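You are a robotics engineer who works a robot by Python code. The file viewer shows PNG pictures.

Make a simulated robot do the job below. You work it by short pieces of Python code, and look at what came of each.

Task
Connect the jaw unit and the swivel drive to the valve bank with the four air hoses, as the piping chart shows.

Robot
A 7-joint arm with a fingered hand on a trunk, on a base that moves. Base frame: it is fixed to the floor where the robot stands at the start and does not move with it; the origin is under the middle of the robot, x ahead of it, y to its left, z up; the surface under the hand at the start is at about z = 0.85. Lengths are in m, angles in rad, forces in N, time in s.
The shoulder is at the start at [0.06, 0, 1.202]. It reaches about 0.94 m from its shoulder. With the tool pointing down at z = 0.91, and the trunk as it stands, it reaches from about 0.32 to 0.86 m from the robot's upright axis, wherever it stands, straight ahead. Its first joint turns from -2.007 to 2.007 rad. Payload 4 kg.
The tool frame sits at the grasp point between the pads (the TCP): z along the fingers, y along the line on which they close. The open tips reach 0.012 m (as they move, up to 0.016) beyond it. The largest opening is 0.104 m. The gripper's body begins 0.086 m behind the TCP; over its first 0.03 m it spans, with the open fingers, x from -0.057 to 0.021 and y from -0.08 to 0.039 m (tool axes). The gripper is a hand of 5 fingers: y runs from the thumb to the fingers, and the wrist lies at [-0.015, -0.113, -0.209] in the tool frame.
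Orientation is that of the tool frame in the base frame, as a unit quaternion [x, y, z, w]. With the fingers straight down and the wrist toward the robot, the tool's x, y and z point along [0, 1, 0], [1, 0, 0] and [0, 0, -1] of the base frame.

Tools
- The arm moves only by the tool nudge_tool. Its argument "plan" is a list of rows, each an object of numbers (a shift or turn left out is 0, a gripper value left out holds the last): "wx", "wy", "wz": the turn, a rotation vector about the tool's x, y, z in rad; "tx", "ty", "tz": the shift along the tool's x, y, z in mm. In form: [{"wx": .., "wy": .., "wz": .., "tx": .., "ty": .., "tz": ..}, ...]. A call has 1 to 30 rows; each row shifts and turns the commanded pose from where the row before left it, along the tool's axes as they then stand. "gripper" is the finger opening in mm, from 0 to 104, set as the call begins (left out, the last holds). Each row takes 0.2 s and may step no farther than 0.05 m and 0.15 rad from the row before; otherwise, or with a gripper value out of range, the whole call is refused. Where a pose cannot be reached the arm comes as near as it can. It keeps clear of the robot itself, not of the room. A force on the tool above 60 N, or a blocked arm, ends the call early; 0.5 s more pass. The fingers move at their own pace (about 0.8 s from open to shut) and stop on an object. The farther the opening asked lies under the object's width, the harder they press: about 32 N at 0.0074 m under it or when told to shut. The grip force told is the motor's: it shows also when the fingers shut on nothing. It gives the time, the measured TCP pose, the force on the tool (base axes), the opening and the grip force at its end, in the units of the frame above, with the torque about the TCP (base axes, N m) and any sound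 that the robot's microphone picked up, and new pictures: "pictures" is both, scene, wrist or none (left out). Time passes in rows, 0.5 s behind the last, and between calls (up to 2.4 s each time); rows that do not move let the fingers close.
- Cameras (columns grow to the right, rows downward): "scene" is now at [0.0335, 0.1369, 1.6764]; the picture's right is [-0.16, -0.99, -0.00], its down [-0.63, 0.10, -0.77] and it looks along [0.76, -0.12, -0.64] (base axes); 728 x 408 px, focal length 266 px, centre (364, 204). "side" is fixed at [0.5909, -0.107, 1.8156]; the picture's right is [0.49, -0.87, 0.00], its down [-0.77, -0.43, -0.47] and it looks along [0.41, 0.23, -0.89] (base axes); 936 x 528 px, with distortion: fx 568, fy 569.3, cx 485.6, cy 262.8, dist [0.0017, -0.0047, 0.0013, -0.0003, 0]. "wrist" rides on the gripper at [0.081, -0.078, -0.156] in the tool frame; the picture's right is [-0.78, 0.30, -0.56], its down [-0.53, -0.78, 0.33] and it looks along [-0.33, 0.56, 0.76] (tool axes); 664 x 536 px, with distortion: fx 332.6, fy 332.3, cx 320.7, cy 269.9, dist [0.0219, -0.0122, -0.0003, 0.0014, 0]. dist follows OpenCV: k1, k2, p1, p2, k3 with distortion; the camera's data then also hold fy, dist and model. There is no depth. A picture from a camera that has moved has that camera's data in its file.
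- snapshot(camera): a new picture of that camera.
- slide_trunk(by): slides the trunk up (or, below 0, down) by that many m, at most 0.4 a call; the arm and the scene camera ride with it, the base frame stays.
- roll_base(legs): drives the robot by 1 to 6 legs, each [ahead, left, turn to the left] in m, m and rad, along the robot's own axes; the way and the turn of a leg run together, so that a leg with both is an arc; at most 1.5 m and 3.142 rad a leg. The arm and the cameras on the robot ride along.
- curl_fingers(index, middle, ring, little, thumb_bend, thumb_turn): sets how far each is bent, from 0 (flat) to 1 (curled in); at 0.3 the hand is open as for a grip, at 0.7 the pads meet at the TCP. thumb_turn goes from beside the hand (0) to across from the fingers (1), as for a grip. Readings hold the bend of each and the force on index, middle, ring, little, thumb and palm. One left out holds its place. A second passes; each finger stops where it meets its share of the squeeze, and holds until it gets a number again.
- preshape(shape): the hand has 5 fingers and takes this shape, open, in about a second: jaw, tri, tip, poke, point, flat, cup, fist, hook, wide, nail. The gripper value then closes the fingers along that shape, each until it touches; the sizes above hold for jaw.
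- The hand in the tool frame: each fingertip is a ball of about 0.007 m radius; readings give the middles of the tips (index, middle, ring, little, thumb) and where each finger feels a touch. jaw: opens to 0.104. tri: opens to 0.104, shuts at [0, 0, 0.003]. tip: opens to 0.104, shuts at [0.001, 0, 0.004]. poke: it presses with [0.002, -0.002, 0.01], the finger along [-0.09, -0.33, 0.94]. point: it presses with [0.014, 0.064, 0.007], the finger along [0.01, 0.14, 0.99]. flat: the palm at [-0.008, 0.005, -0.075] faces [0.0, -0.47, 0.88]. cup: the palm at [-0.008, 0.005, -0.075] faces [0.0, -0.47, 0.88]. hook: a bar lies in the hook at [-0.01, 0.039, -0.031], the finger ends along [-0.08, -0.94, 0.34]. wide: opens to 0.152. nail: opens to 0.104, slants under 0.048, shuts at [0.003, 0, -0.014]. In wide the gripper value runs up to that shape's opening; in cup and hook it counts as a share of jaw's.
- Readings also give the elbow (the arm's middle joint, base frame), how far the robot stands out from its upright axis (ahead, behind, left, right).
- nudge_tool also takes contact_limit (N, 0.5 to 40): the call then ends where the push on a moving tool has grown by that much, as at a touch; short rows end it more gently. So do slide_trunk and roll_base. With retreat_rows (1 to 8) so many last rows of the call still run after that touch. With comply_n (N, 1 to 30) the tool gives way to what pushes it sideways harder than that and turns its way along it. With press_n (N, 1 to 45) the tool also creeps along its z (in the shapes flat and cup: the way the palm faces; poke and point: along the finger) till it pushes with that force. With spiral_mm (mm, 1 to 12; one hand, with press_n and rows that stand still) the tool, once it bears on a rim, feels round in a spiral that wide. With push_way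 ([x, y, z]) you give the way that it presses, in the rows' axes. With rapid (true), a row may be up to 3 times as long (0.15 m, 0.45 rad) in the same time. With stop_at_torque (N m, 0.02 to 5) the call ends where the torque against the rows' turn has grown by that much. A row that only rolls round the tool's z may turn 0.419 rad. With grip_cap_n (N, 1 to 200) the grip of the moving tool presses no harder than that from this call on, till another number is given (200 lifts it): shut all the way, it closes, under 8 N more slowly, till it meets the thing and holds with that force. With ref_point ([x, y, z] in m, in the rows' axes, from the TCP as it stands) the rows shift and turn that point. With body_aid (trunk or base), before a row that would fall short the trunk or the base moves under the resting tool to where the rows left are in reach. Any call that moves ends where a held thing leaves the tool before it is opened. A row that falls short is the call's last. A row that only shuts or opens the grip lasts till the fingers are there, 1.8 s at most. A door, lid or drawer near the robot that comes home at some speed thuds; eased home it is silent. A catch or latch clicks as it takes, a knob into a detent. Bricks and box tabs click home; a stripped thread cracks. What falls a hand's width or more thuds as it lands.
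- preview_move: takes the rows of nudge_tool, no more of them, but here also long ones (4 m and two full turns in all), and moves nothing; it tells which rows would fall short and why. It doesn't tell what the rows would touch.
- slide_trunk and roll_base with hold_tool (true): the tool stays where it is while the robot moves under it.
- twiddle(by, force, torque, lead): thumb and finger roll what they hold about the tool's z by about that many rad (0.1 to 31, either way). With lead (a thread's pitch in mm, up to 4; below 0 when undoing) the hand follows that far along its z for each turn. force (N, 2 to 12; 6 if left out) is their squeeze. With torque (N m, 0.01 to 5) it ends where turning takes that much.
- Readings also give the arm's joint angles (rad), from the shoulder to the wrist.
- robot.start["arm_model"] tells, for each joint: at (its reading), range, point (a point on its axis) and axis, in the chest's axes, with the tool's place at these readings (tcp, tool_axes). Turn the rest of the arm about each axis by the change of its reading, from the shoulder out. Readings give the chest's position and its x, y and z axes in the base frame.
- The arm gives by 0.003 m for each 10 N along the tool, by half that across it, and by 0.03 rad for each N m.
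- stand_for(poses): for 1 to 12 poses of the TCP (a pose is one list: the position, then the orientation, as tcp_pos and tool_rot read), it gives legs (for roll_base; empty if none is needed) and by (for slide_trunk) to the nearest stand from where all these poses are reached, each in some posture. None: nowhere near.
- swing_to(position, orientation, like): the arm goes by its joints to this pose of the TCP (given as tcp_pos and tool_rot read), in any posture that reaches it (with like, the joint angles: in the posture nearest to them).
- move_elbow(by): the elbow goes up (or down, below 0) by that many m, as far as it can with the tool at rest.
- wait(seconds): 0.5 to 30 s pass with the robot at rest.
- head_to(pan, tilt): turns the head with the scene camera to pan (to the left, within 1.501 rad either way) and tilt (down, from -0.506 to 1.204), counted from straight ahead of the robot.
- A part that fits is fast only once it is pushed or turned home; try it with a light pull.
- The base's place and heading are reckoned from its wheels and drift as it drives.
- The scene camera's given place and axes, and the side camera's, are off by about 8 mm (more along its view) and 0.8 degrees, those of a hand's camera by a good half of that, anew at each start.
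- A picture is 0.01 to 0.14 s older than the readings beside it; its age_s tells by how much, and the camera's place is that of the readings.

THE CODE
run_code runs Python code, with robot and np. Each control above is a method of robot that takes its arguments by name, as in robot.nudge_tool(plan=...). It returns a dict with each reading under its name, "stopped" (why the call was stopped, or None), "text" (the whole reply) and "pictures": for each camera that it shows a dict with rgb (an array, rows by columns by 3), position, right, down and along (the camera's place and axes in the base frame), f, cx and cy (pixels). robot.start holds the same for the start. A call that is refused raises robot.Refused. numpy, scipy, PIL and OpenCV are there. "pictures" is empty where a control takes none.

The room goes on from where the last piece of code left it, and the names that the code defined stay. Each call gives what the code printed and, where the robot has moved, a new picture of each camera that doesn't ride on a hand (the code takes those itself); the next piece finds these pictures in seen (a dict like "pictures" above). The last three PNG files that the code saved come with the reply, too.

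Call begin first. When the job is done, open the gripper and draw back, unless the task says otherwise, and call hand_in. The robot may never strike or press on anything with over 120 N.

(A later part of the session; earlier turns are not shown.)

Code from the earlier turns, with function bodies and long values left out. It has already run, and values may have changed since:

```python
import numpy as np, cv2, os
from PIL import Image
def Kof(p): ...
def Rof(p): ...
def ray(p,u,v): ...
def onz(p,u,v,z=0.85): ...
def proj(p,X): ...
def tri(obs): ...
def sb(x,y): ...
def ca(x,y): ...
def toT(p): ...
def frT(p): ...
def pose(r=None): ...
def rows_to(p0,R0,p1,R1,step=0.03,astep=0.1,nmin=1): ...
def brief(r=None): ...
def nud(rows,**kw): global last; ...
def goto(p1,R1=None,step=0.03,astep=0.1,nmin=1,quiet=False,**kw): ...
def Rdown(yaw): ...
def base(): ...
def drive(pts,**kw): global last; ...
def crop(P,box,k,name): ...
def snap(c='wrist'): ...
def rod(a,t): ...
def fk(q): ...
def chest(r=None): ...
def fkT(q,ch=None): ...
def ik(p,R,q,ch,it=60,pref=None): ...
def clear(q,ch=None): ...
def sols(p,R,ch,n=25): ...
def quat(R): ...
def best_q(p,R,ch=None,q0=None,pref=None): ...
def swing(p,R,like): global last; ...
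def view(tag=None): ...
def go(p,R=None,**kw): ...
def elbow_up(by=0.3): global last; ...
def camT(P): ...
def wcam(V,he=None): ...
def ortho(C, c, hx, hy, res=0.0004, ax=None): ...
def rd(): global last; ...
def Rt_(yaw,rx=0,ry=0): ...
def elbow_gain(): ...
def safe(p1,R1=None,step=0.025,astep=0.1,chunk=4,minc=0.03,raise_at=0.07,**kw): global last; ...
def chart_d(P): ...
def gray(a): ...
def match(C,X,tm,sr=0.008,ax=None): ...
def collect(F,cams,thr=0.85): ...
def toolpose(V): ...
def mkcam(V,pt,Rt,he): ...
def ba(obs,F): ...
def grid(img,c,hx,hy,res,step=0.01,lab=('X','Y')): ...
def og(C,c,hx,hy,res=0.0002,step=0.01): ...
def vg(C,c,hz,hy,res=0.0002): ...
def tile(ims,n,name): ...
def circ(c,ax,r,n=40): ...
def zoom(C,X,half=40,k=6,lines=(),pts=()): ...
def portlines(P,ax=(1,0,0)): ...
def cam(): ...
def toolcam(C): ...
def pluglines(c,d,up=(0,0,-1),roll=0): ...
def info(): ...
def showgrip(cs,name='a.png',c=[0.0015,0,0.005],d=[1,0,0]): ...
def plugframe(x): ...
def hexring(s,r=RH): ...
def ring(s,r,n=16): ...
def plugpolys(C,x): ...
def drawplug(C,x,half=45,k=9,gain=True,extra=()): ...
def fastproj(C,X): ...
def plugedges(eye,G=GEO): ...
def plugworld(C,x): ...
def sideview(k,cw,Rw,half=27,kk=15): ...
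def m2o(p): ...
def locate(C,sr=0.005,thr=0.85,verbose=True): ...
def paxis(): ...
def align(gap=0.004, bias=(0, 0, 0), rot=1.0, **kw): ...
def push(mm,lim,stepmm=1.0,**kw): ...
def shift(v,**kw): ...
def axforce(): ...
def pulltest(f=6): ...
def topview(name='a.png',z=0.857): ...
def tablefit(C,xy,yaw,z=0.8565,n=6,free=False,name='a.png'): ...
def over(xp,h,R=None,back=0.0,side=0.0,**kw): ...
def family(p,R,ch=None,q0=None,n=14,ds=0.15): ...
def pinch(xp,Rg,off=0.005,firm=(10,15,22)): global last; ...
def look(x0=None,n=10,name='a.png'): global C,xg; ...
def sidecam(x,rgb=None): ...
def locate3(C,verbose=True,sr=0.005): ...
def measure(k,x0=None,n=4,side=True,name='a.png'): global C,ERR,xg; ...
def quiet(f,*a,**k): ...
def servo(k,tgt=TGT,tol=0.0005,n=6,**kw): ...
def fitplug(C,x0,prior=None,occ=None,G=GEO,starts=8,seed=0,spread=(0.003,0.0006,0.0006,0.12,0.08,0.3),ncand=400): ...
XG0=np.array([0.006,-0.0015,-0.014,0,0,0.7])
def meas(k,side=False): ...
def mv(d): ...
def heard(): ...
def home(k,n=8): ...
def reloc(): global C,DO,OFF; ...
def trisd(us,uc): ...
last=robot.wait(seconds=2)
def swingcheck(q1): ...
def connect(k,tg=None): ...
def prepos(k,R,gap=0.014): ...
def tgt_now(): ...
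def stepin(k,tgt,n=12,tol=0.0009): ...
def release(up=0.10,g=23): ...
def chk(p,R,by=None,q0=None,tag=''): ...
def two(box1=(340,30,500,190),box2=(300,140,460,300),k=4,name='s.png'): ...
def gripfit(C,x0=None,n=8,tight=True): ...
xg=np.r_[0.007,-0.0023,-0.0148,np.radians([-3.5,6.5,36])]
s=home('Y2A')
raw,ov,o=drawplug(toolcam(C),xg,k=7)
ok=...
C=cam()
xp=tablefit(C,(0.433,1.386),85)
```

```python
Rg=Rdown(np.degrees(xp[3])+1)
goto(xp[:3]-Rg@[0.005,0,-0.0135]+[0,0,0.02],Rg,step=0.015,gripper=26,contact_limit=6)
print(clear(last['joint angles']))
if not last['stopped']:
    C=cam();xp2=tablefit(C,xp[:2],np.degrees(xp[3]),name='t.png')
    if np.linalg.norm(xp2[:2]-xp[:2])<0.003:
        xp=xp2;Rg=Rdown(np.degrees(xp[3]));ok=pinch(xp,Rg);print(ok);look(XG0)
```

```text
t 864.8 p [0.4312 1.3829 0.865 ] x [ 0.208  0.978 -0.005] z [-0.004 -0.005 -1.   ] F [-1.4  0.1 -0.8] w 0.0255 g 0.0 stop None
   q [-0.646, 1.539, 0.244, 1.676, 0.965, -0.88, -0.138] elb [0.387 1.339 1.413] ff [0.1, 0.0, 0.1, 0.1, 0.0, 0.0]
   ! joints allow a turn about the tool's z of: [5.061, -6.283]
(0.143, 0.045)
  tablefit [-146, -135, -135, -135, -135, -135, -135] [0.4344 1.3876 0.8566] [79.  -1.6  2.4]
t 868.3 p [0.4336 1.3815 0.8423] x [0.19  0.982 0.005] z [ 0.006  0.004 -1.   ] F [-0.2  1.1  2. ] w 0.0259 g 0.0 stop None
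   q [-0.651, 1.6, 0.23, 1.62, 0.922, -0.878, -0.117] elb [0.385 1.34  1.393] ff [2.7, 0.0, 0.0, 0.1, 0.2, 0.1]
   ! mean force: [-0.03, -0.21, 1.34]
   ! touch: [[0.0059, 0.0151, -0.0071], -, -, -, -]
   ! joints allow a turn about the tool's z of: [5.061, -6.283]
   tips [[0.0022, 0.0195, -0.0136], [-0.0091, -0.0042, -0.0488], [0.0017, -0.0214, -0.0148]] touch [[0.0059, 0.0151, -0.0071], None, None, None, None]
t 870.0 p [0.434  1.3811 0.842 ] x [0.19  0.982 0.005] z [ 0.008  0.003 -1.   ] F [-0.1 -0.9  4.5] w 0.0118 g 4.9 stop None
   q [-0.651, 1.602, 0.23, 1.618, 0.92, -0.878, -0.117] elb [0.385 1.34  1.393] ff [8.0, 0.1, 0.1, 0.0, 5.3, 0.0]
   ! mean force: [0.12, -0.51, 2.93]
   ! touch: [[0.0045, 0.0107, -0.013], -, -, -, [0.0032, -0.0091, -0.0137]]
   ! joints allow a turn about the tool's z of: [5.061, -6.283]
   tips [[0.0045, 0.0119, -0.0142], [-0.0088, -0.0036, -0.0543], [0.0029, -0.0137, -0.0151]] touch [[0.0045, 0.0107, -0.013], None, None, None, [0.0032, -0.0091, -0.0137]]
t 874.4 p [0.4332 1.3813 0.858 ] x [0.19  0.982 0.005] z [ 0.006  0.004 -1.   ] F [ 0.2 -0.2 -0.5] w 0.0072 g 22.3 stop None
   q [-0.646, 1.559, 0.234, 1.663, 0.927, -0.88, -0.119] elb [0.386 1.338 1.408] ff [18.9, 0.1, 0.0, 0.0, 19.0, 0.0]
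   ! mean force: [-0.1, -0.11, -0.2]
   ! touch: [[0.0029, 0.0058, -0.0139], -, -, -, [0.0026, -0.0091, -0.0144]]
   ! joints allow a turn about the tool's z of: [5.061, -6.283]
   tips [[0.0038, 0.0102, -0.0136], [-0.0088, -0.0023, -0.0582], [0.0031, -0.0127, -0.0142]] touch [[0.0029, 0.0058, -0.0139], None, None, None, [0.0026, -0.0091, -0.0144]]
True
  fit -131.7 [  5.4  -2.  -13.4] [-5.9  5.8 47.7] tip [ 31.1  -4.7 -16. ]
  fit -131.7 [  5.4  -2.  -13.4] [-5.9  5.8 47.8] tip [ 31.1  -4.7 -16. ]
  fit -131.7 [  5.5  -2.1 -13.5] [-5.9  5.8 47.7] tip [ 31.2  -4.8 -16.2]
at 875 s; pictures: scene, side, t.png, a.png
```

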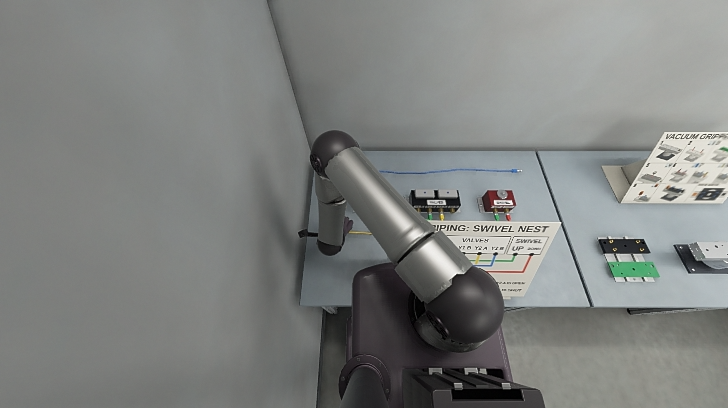

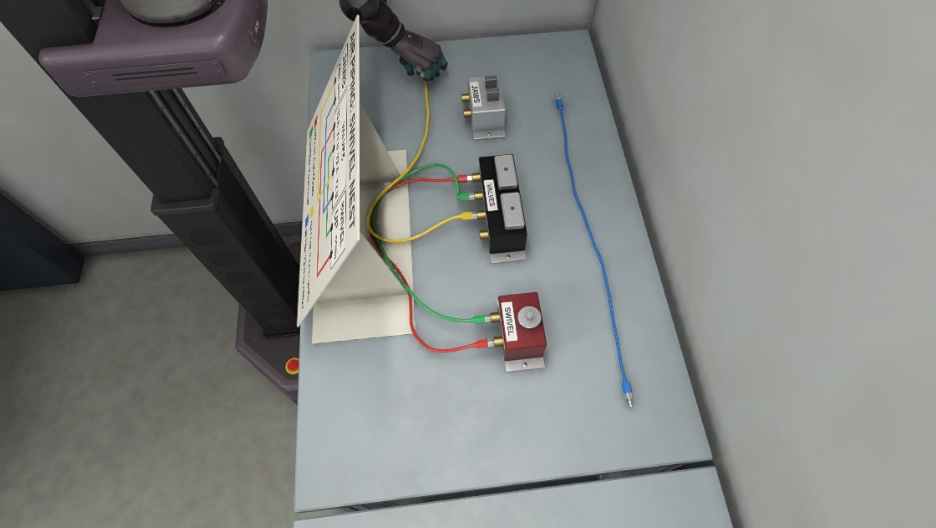

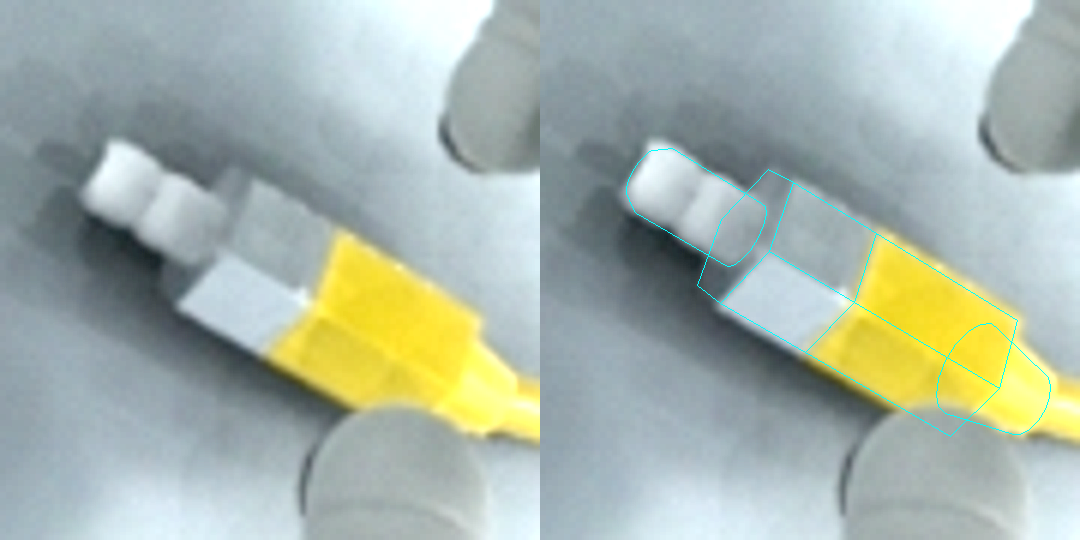

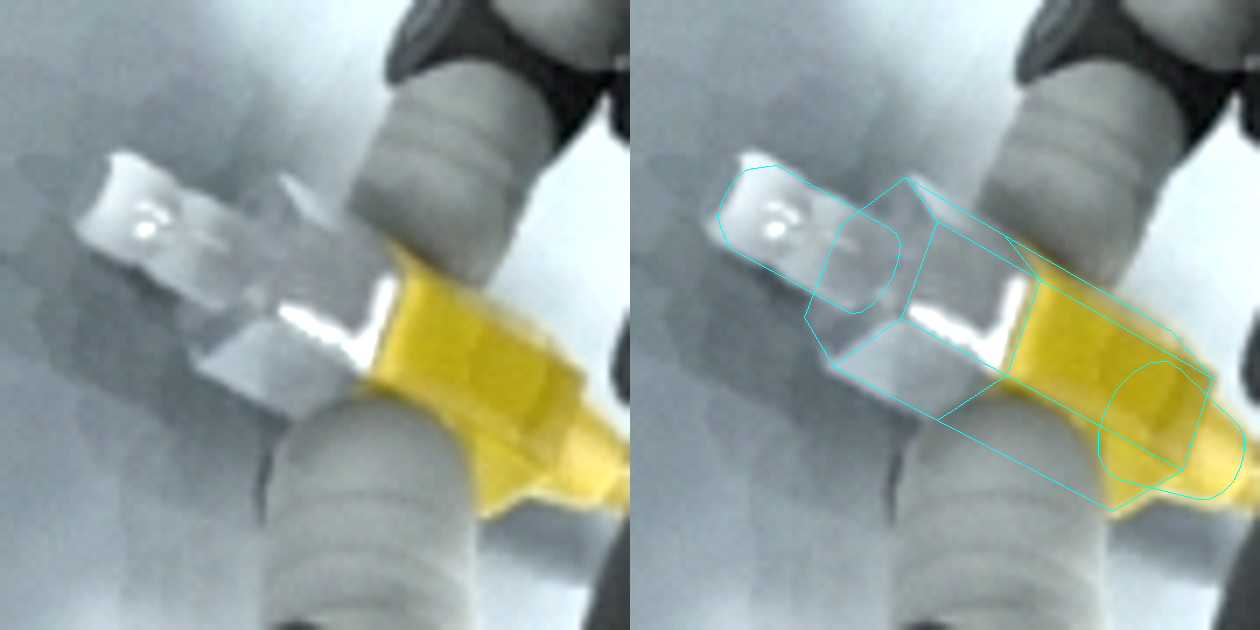

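```python
for p,R in [([0.40,1.375,0.89],Rdown(79)),([0.30,1.36,0.885],Rdown(75)),([0.31,1.34,0.87],Rdown(55)),([0.37,1.305,0.87],Rdown(25)),([0.435,1.285,0.875],Rdown(3))]:
    ok=safe(p,R,step=0.012,chunk=4,minc=0.03)
    if not ok or last['gripper_width']<0.004:break
look(xg);topview('top.png')
```

```text
t 876.2 p [0.401  1.3774 0.889 ] x [0.19  0.982 0.003] z [-0.003  0.003 -1.   ] F [-0.2 -0.7  0.7] w 0.0072 g 22.0 stop None
   q [-0.665, 1.485, 0.267, 1.808, 0.935, -0.942, -0.063] elb [0.381 1.342 1.431] ff [19.0, 0.1, 0.0, 0.0, 18.8, 0.0]
   ! touch: [[0.0028, 0.0064, -0.0141], -, -, -, [0.0021, -0.0088, -0.0145]]
   ! joints allow a turn about the tool's z of: [5.061, -6.283]
   clear [(0.142, 0.053)]
t 879.4 p [0.2973 1.36   0.8868] x [ 0.259  0.966 -0.002] z [-0.001 -0.002 -1.   ] F [-0.1  0.2  0.5] w 0.0071 g 22.2 stop None
   q [-0.784, 1.574, 0.374, 1.932, 1.012, -1.148, 0.148] elb [0.36  1.375 1.402] ff [19.0, 0.1, 0.0, 0.0, 18.9, 0.0]
   ! touch: [[0.0023, 0.0059, -0.0145], -, -, -, [0.0033, -0.0091, -0.0138]]
   ! joints allow a turn about the tool's z of: [4.887, -5.236]
   clear [(0.146, 0.056), (0.142, 0.063), (0.138, 0.065)]
t 880.7 p [0.31   1.3403 0.8678] x [ 0.576  0.817 -0.004] z [-0.002 -0.003 -1.   ] F [ 0.2  0.7 -0.3] w 0.0071 g 22.1 stop None
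   q [-0.696, 1.628, 0.421, 1.82, 1.215, -1.141, 0.202] elb [0.376 1.352 1.385] ff [18.9, 0.0, 0.1, 0.0, 19.0, 0.0]
   ! touch: [[0.0037, 0.006, -0.0141], -, -, -, [0.0026, -0.0093, -0.0148]]
   ! joints allow a turn about the tool's z of: [4.538, -5.236]
   clear [(0.139, 0.068)]
t 882.8 p [0.3685 1.3053 0.8705] x [ 0.908  0.42  -0.001] z [-0.    -0.003 -1.   ] F [-0.8  0.3  0. ] w 0.007 g 22.2 stop None
   q [-0.468, 1.604, 0.459, 1.686, 1.499, -1.11, 0.176] elb [0.42  1.282 1.392] ff [19.0, 0.1, 0.1, 0.0, 19.1, 0.0]
   ! touch: [[0.0037, 0.0062, -0.0149], -, -, -, [0.0056, -0.0094, -0.0143]]
   ! joints allow a turn about the tool's z of: [4.189, -6.283]
   clear [(0.136, 0.086), (0.125, 0.109)]
t 885.2 p [0.4363 1.2867 0.8758] x [0.998 0.058 0.   ] z [ 0.  0. -1.] F [-0.9  1.1  0.1] w 0.0069 g 22.4 stop None
   q [-0.297, 1.602, 0.506, 1.482, 1.735, -1.154, 0.056] elb [0.442 1.229 1.39 ] ff [18.9, 0.0, 0.0, 0.0, 19.1, 0.1]
   ! touch: [[0.0044, 0.0058, -0.0146], -, -, -, [0.0046, -0.0088, -0.0135]]
   ! joints allow a turn about the tool's z of: [4.014, -6.283]
   clear [(0.121, 0.113), (0.125, 0.115)]
  fit -104.4 [  6.5  -2.  -13.7] [-0.5  3.8 44.9] tip [ 32.5  -2.2 -15.5]
  fit -104.4 [  6.6  -2.  -13.7] [-0.5  3.9 44.8] tip [ 32.5  -2.2 -15.5]
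  fit -104.4 [  6.5  -2.  -13.7] [-0.5  3.9 44.7] tip [ 32.5  -2.2 -15.5]
at 886 s; pictures: scene, side, a.png, top.png
```

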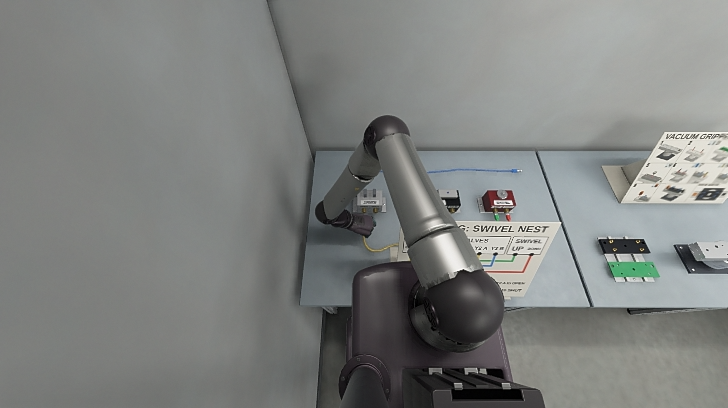

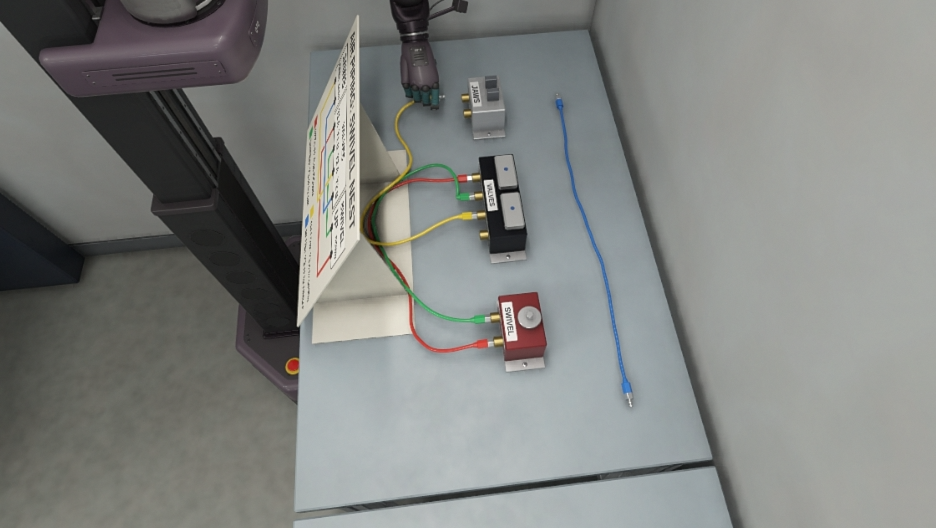

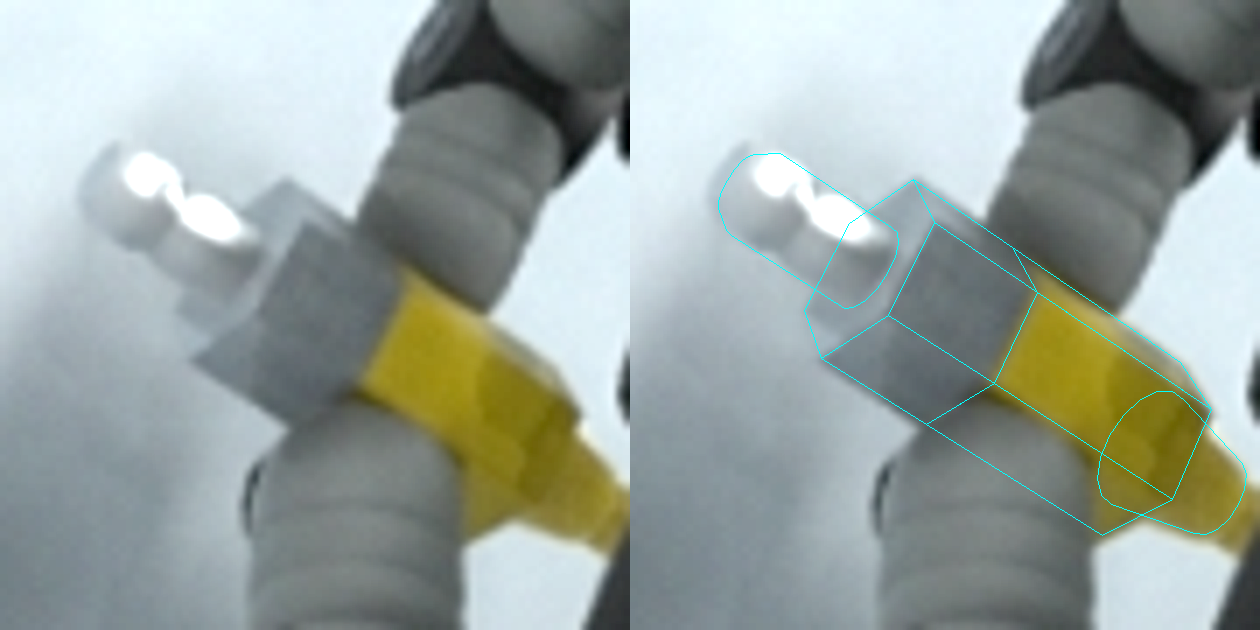

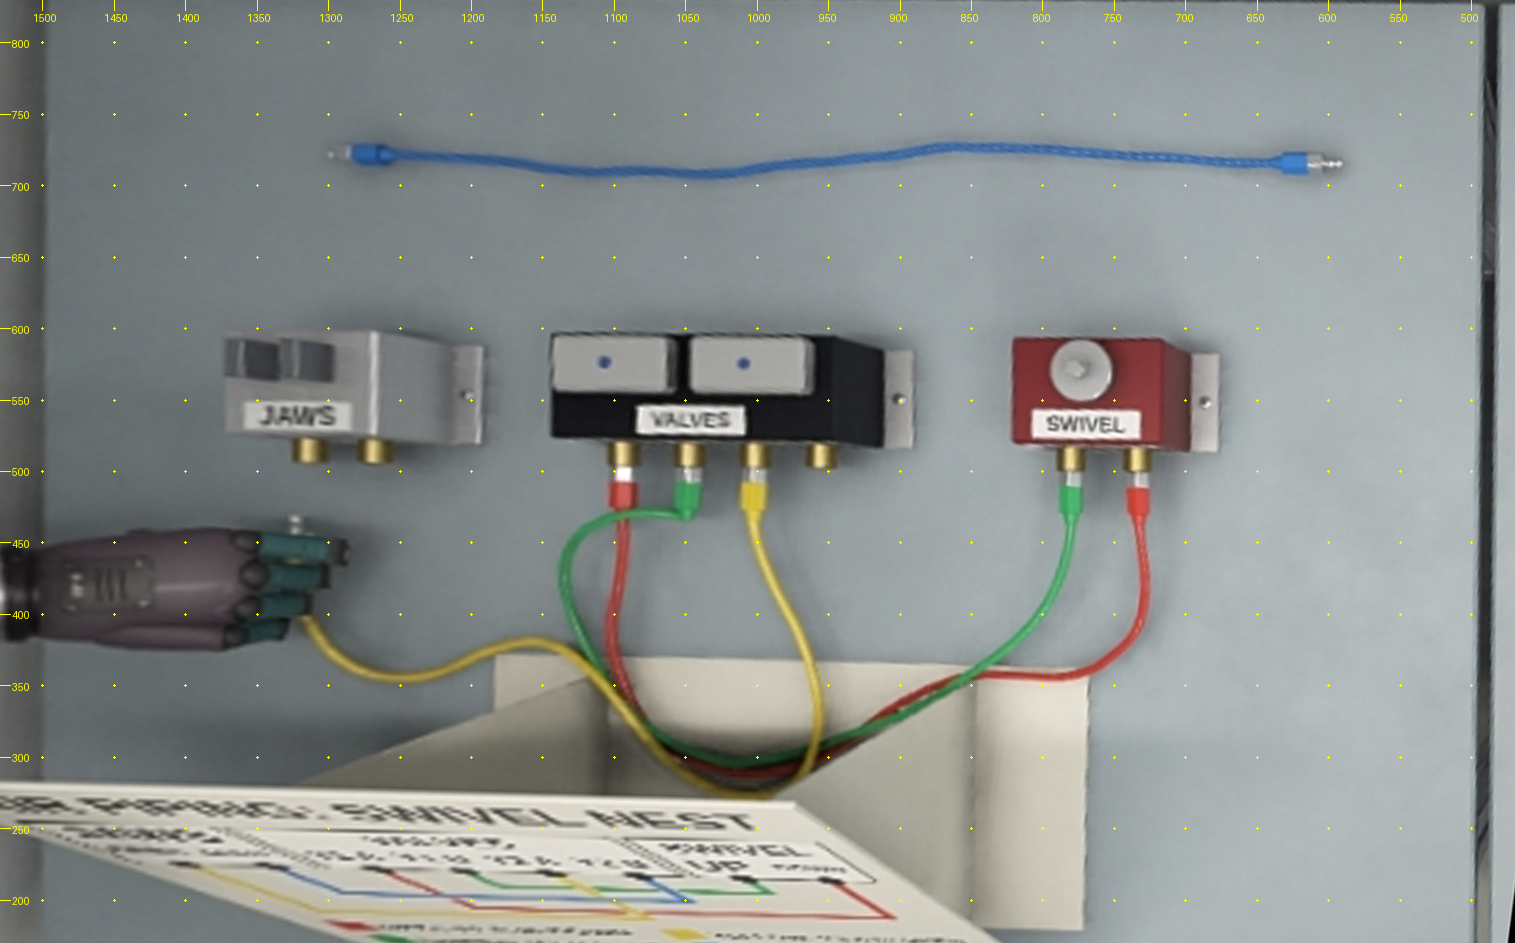

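```python
R=Rt_(0,0);pp=prepos('OPEN',R);print(pp)
goto(pp,R,step=0.006,contact_limit=5)
print(clear(last['joint angles']))
measure('OPEN');Image.fromarray(C['rgb']).save('w.png')
```

```text
[0.4579 1.2802 0.8695]
t 887.4 p [0.459  1.279  0.8692] x [ 1.    -0.004  0.002] z [ 0.002  0.005 -1.   ] F [ 0.4 -0.3 -0.2] w 0.0069 g 22.3 stop None
   q [-0.262, 1.621, 0.508, 1.408, 1.766, -1.159, 0.012] elb [0.444 1.215 1.389] ff [19.7, 0.0, 0.0, 0.0, 19.8, 0.0]
   ! touch: [[0.0042, 0.0051, -0.0137], -, -, -, [0.0041, -0.0087, -0.0144]]
   ! joints allow a turn about the tool's z of: [3.84, -6.283]
(0.125, 0.122)
  fit -102.8 [  6.5  -2.1 -13.8] [-0.2  3.7 44. ] tip [ 32.4  -2.2 -15.4]
  fit -102.8 [  6.4  -2.  -13.6] [-0.2  3.7 43.8] tip [ 32.4  -2.1 -15.3]
  fit -102.7 [  6.4  -2.  -13.6] [-0.2  3.6 44. ] tip [ 32.4  -2.1 -15.2]
  locate3 [ 1.   0.6 -0.1] sd [0.1 0.4 0.5] n 26 2 edge 0.26 rms 0.5
  tip-port mm [-13.9  -1.6   0.4] yaw,pitch deg [0.5 3.8]
at 888 s; pictures: scene, side, a.png, w.png
```

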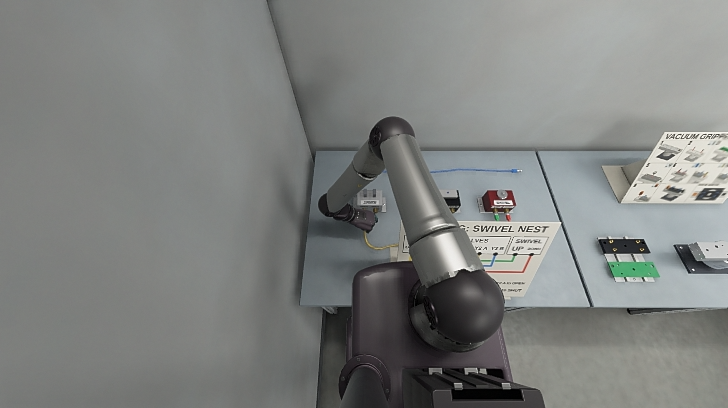

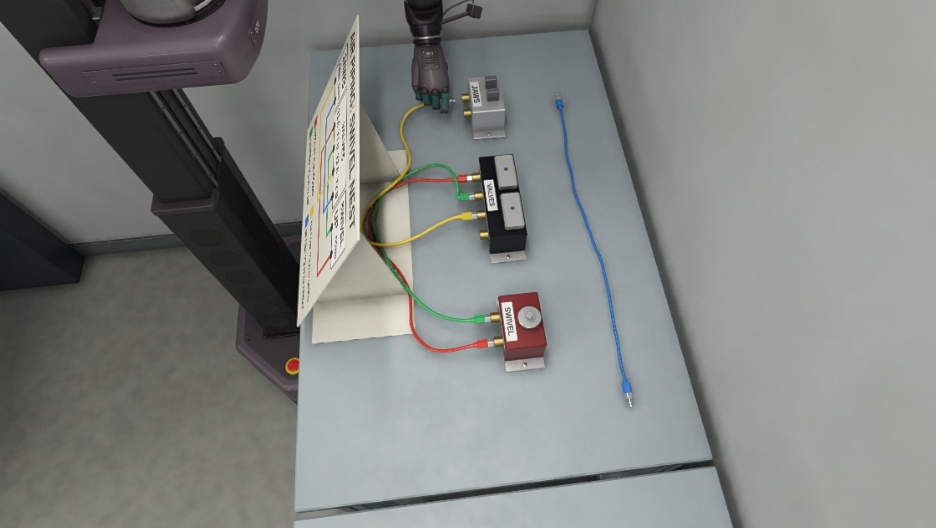

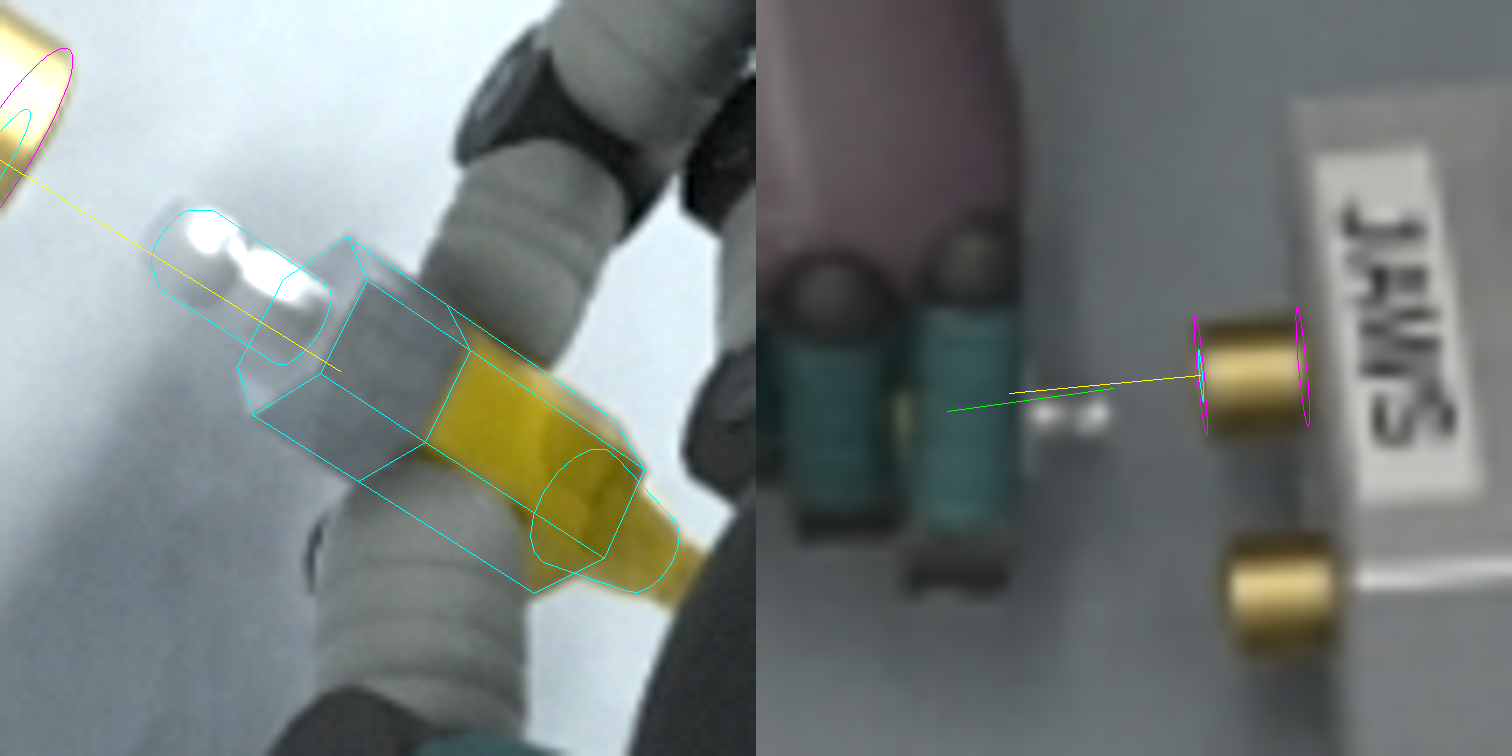

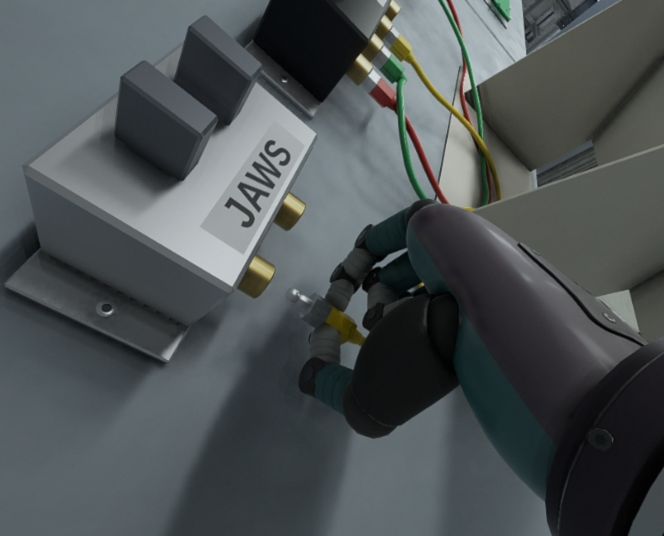

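```python
r=connect('OPEN',(0.0011,0.0015));print(r)
raw,ov,o=drawplug(toolcam(C),xg,k=7);tile([raw,ov],2,'a.png');Image.fromarray(C['rgb']).save('w.png')
```

```text
t 888.8 p [0.467  1.2823 0.8724] x [ 0.998 -0.014 -0.061] z [-0.061  0.001 -0.998] F [ 0.6 -0.5 -0.8] w 0.0069 g 22.2 stop None
   q [-0.241, 1.634, 0.536, 1.342, 1.82, -1.201, -0.105] elb [0.447 1.208 1.382] ff [19.8, 0.0, 0.0, 0.0, 19.9, 0.0]
   ! touch: [[0.0049, 0.0061, -0.0134], -, -, -, [0.0035, -0.009, -0.0135]]
   ! joints allow a turn about the tool's z of: [4.014, -6.283]
  m [-4.2  1.2  1.2] [-0.2  0.2] F [-0.2  0.3 -0.1] tcp [0.4676 1.2826 0.8726] g [  7.1  -2.4 -14.6] [-0.  4. 45.] -109.4  [1.4 1.2 0.6] sd 
  m [-2.9  0.8  0.6] [0.4 0.6] F [0.2 0.3 0.2] tcp [0.4691 1.2824 0.8719] g [  6.6  -2.1 -13.8] [-1.  4. 43.] -106.9  [ 1.1  1.3 -0.1] 
  m [-2.5  2.3  1.1] [3.2 0.4] F [ 0.1  0.4 -0.1] tcp [0.4693 1.2817 0.872 ] g [  6.1  -2.4 -14.1] [-3.  4. 45.] -108.4  [ 0.3  0.6 -0.1] 
  m [-2.5  2.2  0.9] [3.3 0.5] F [-0.1  0.3 -0.2] tcp [0.4693 1.2817 0.872 ] g [  6.1  -2.3 -14. ] [-4.  4. 45.] -108.3  [ 0.4  0.6 -0.1] 
  m [-1.1  1.6  1.8] [3.3 0.5] F [ 0.  -0.2 -0. ] tcp [0.4709 1.2811 0.8728] g [  6.4  -2.6 -14.5] [-4.  4. 45.] -105.4  [0.9 0.9 0.4] sd 
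  m [0.4 1.3 1.5] [3.4 0.3] F [ 0.2 -0.1 -0.3] tcp [0.4735 1.2809 0.8727] g [  6.   -2.3 -14. ] [-4.  4. 45.] -104.9  [ 1.6  0.9 -0.1] 
  m [2.8 2.3 3. ] [ 3.1 -0.1] F [-1.7  1.9  0.8] tcp [0.4755 1.2811 0.8739] g [  6.1  -3.  -14.9] [-3.  3. 46.] -114.4  [1.2 0.7 0.2] sd 
t 900.5 p [0.4799 1.2807 0.8746] x [ 0.998 -0.012 -0.064] z [-0.064 -0.001 -0.998] F [-7.5  0.9 -1.1] w 0.007 g 22.1 stop None
   q [-0.232, 1.635, 0.538, 1.309, 1.827, -1.211, -0.145] elb [0.449 1.209 1.38 ] ff [19.9, 0.0, 0.0, 0.1, 20.6, 0.0]
   ! touch: [[0.0023, 0.0066, -0.0121], -, -, -, [0.0018, -0.0093, -0.0137]]
   ! joints allow a turn about the tool's z of: [4.014, -2.618]
  m [6.4 2.2 2.7] [ 4.  -0.4] F [-7.6  0.6 -0.2] tcp [0.48   1.2812 0.8742] g [  5.2  -2.7 -14.3] [-4.  3. 45.] -99.1  [1.2 1.  0.3] sd 
  m [4.8 3.2 6.3] [7.5 7. ] F [-7.2  1.1 -0.6] tcp [0.4801 1.2812 0.8741] g [  3.7  -2.2 -14.6] [-8. 11. 44.] -90.2  [1.2 1.  0.4] sd 
  push [-13.   -0.6  -1.1] [] None 0.0068
  m [4.4 4.  8.1] [ 8.9 11.1] F [-13.2  -1.5  -0.8] tcp [0.4803 1.2808 0.8739] g [  2.9  -2.  -14.4] [-10.  15.  45.] -95.9  [0.5 0.4 0.1] sd 
  push [-17.   -1.8  -3.1] [] None 0.0057
  m [ 4.5  4.9 10.7] [ 8.7 15.2] F [-17.7  -1.9  -3.1] tcp [0.4843 1.2814 0.8745] g [  0.7  -1.8 -14. ] [-10.  19.  50.] -98.7  [ 1.7 -0.2 -0.3] 
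no snap
at 908 s; pictures: scene, side, a.png, w.png
```

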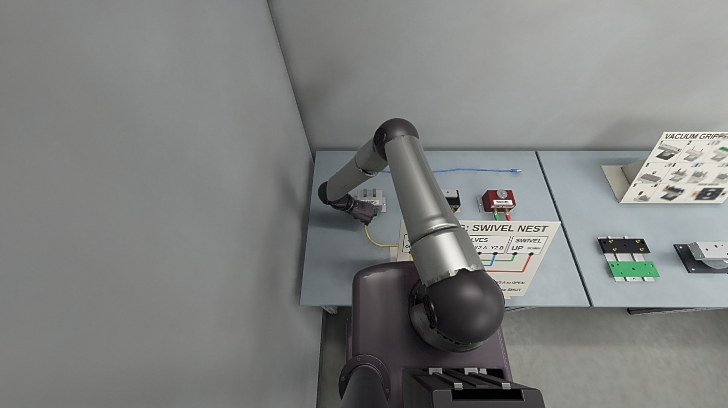

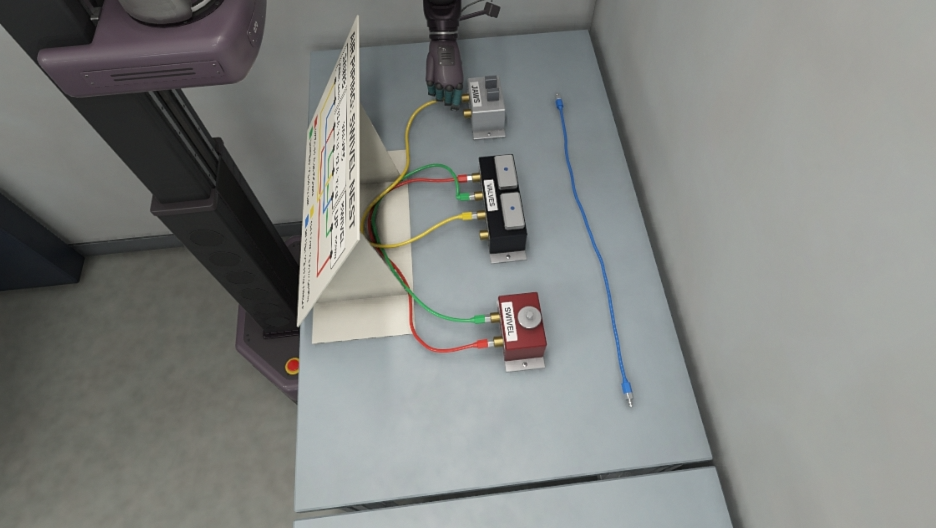

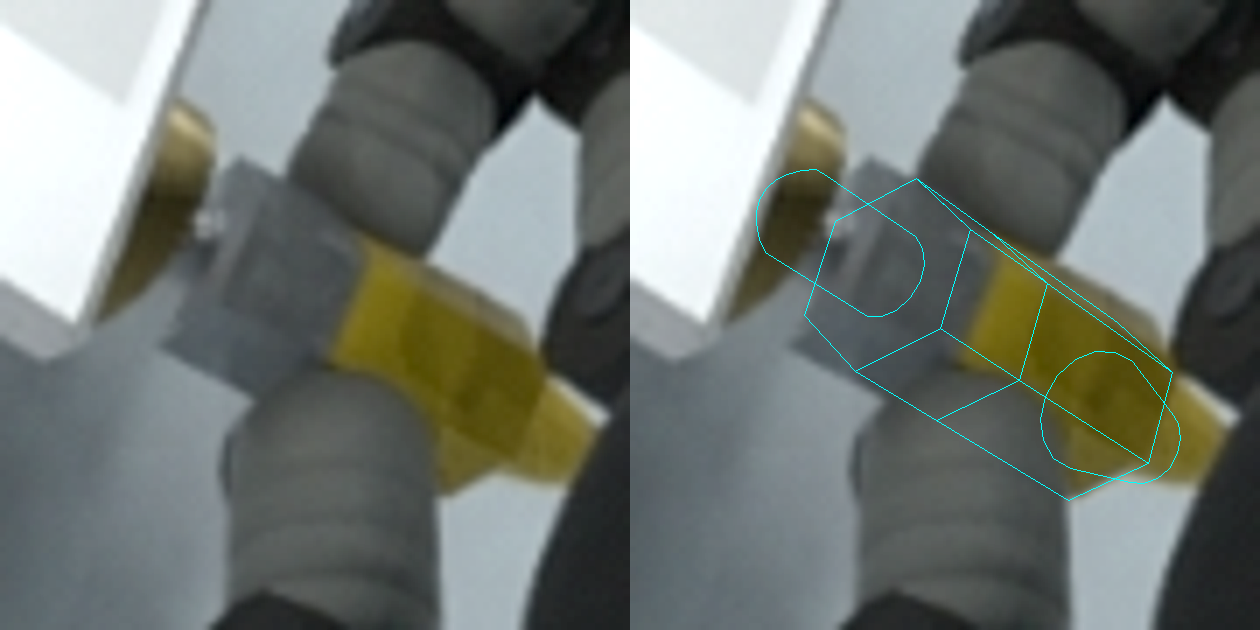

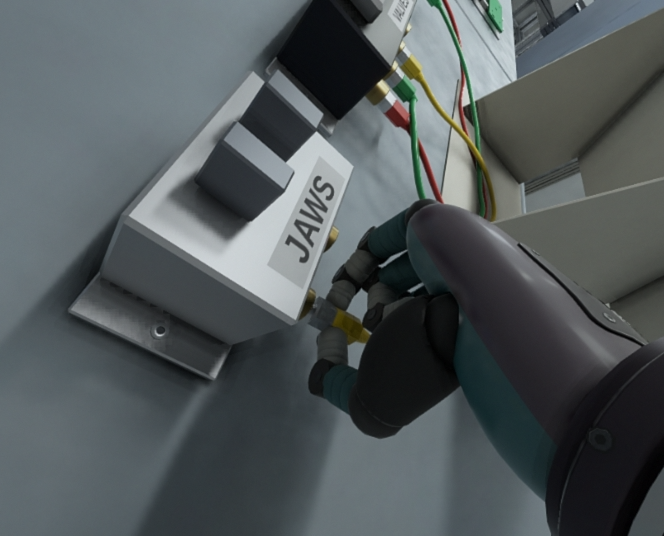

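```python
def fhome(n=6,fmax=27):
    for i in range(n):
        rd();F=toT(last['mean force']);ax=paxis();lat=np.cross([0,0,1],ax)
        cy=np.clip((F@lat)*0.35,-0.8,0.8);cz=np.clip((F[2]+0.3)*0.35,-0.8,0.8)
        p,R=pose();v=R.T@(ax*3+cy*lat+[0,0,cz])/3
        nud([dict(tx=float(v[0]),ty=float(v[1]),tz=float(v[2]))]*3,contact_limit=12);h=heard()
        print('  F0',F.round(1),'push',toT(last['ft_force']).round(1),h,last['stopped'],last['gripper_width'],pose()[0],last['fingertips'][0],last['fingertips'][4])
        if h:return True
        rd()
        if heard():print(heard());return True
        if axforce()<-fmax or last['gripper_width']<0.004:break
    return False
s=fhome(3);print(s)
C=cam();crop(C,(270,260,390,380),7,'a.png')
```

```text
F0 [-17.8  -1.8  -2.5] push [-22.   -0.6  -2.2] [] None 0.005 [0.4838 1.2817 0.8744] [0.0028, 0.0107, -0.0136] [-0.001, -0.012, -0.0152]
  F0 [-21.4  -1.5  -2.3] push [-23.4  -0.4  -0.9] [] None 0.0048 [0.4861 1.2804 0.873 ] [0.0028, 0.0107, -0.0136] [-0.0017, -0.012, -0.0143]
  F0 [-24.   -0.2  -0.6] push [-26.   -1.   -0.9] [] None 0.0044 [0.4876 1.2806 0.8735] [0.0028, 0.0107, -0.0136] [-0.0031, -0.0126, -0.0146]
False
at 914 s; pictures: scene, side, a.png
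```

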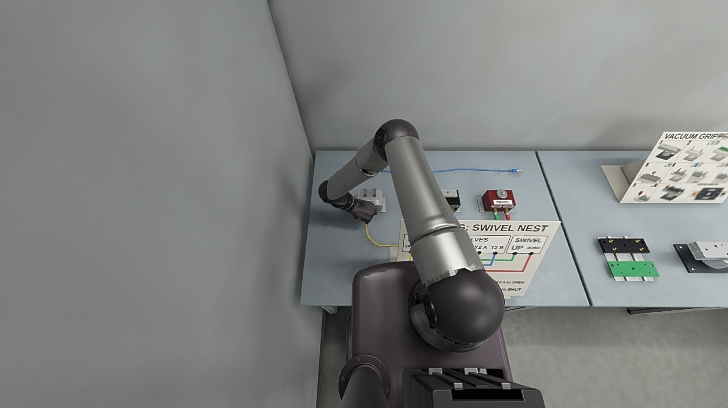

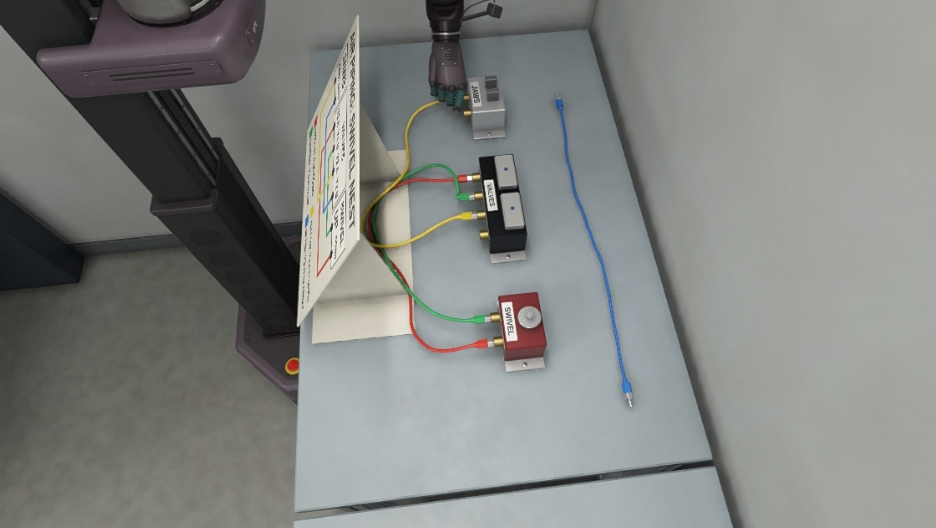

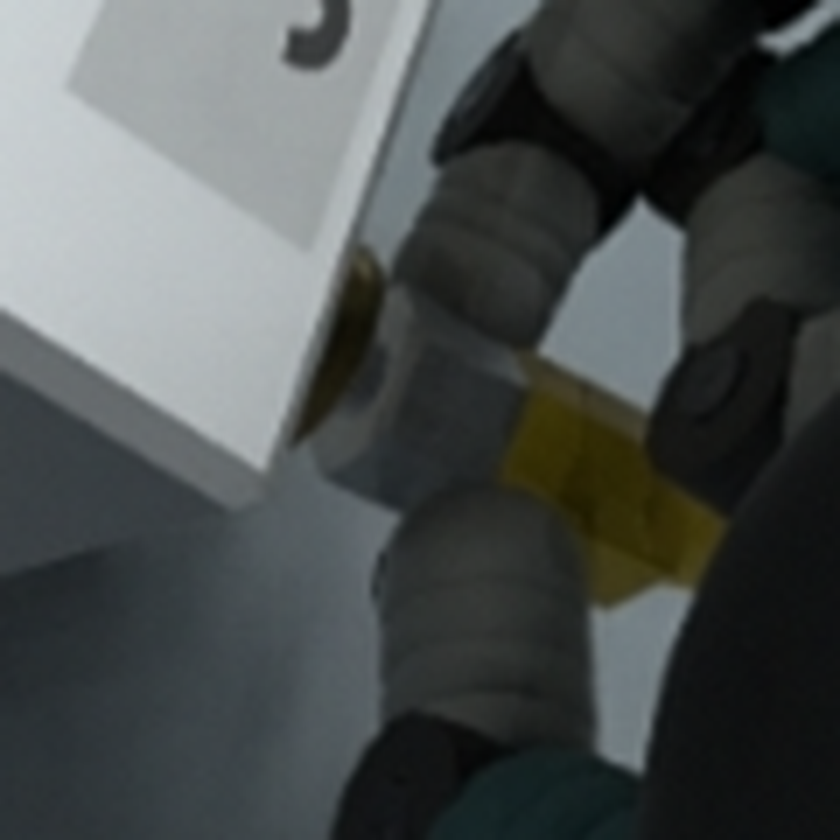

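```python
for i in range(8):
    rd();a=axforce();print(round(a,1),toT(last['mean force']).round(1),pose()[0],last['gripper_width'],last['fingertips'][0],last['fingertips'][4])
    if a>-2.5:break
    shift(paxis()*float(np.clip(a*0.4,-5,-1)))
C=cam();crop(C,(270,260,390,380),7,'c.png')
xg=np.r_[0.001,-0.002,-0.0142,np.radians([-4,4,45])]
measure('OPEN',n=6)
```

```text
-25.2 [-25.2   0.2  -2. ] [0.4891 1.2819 0.873 ] 0.0043 [0.0028, 0.0107, -0.0136] [-0.0043, -0.0112, -0.0166]
-17.6 [-17.6   0.6  -2.6] [0.4884 1.2817 0.8731] 0.0043 [0.0028, 0.0107, -0.0136] [-0.0027, -0.0119, -0.0144]
-10.4 [-10.4   0.7  -3.6] [0.4866 1.2805 0.8732] 0.0044 [0.0043, 0.0096, -0.0134] [-0.0027, -0.0119, -0.0144]
-3.6 [-3.6  1.  -4.8] [0.485  1.2812 0.8737] 0.0044 [0.0043, 0.0096, -0.0134] [-0.0028, -0.0122, -0.0149]
-1.1 [-1.2 -0.8 -6.1] [0.4867 1.2816 0.8743] 0.0048 [0.0043, 0.0096, -0.0134] [-0.0013, -0.0125, -0.0151]
  fit -84.3 [  0.4  -1.3 -14.1] [-4.9  2.9 41.4] tip [ 26.3  -3.5 -15.4]
  fit -84.3 [  0.4  -1.3 -14. ] [-4.9  2.9 41.3] tip [ 26.3  -3.5 -15.3]
  fit -73.3 [  0.6  -1.8 -14.2] [-0.3  4.8 -6.7] tip [ 26.5  -1.9 -16.4]
  locate3 [ 1.   0.  -0.3] sd [0.5 0.9 1. ] n 10 2 edge 0.11 rms 0.74
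  tip-port mm [8.1 2.8 3. ] yaw,pitch deg [ 4.5 -0.7]
at 920 s; pictures: scene, side, c.png, a.png
```

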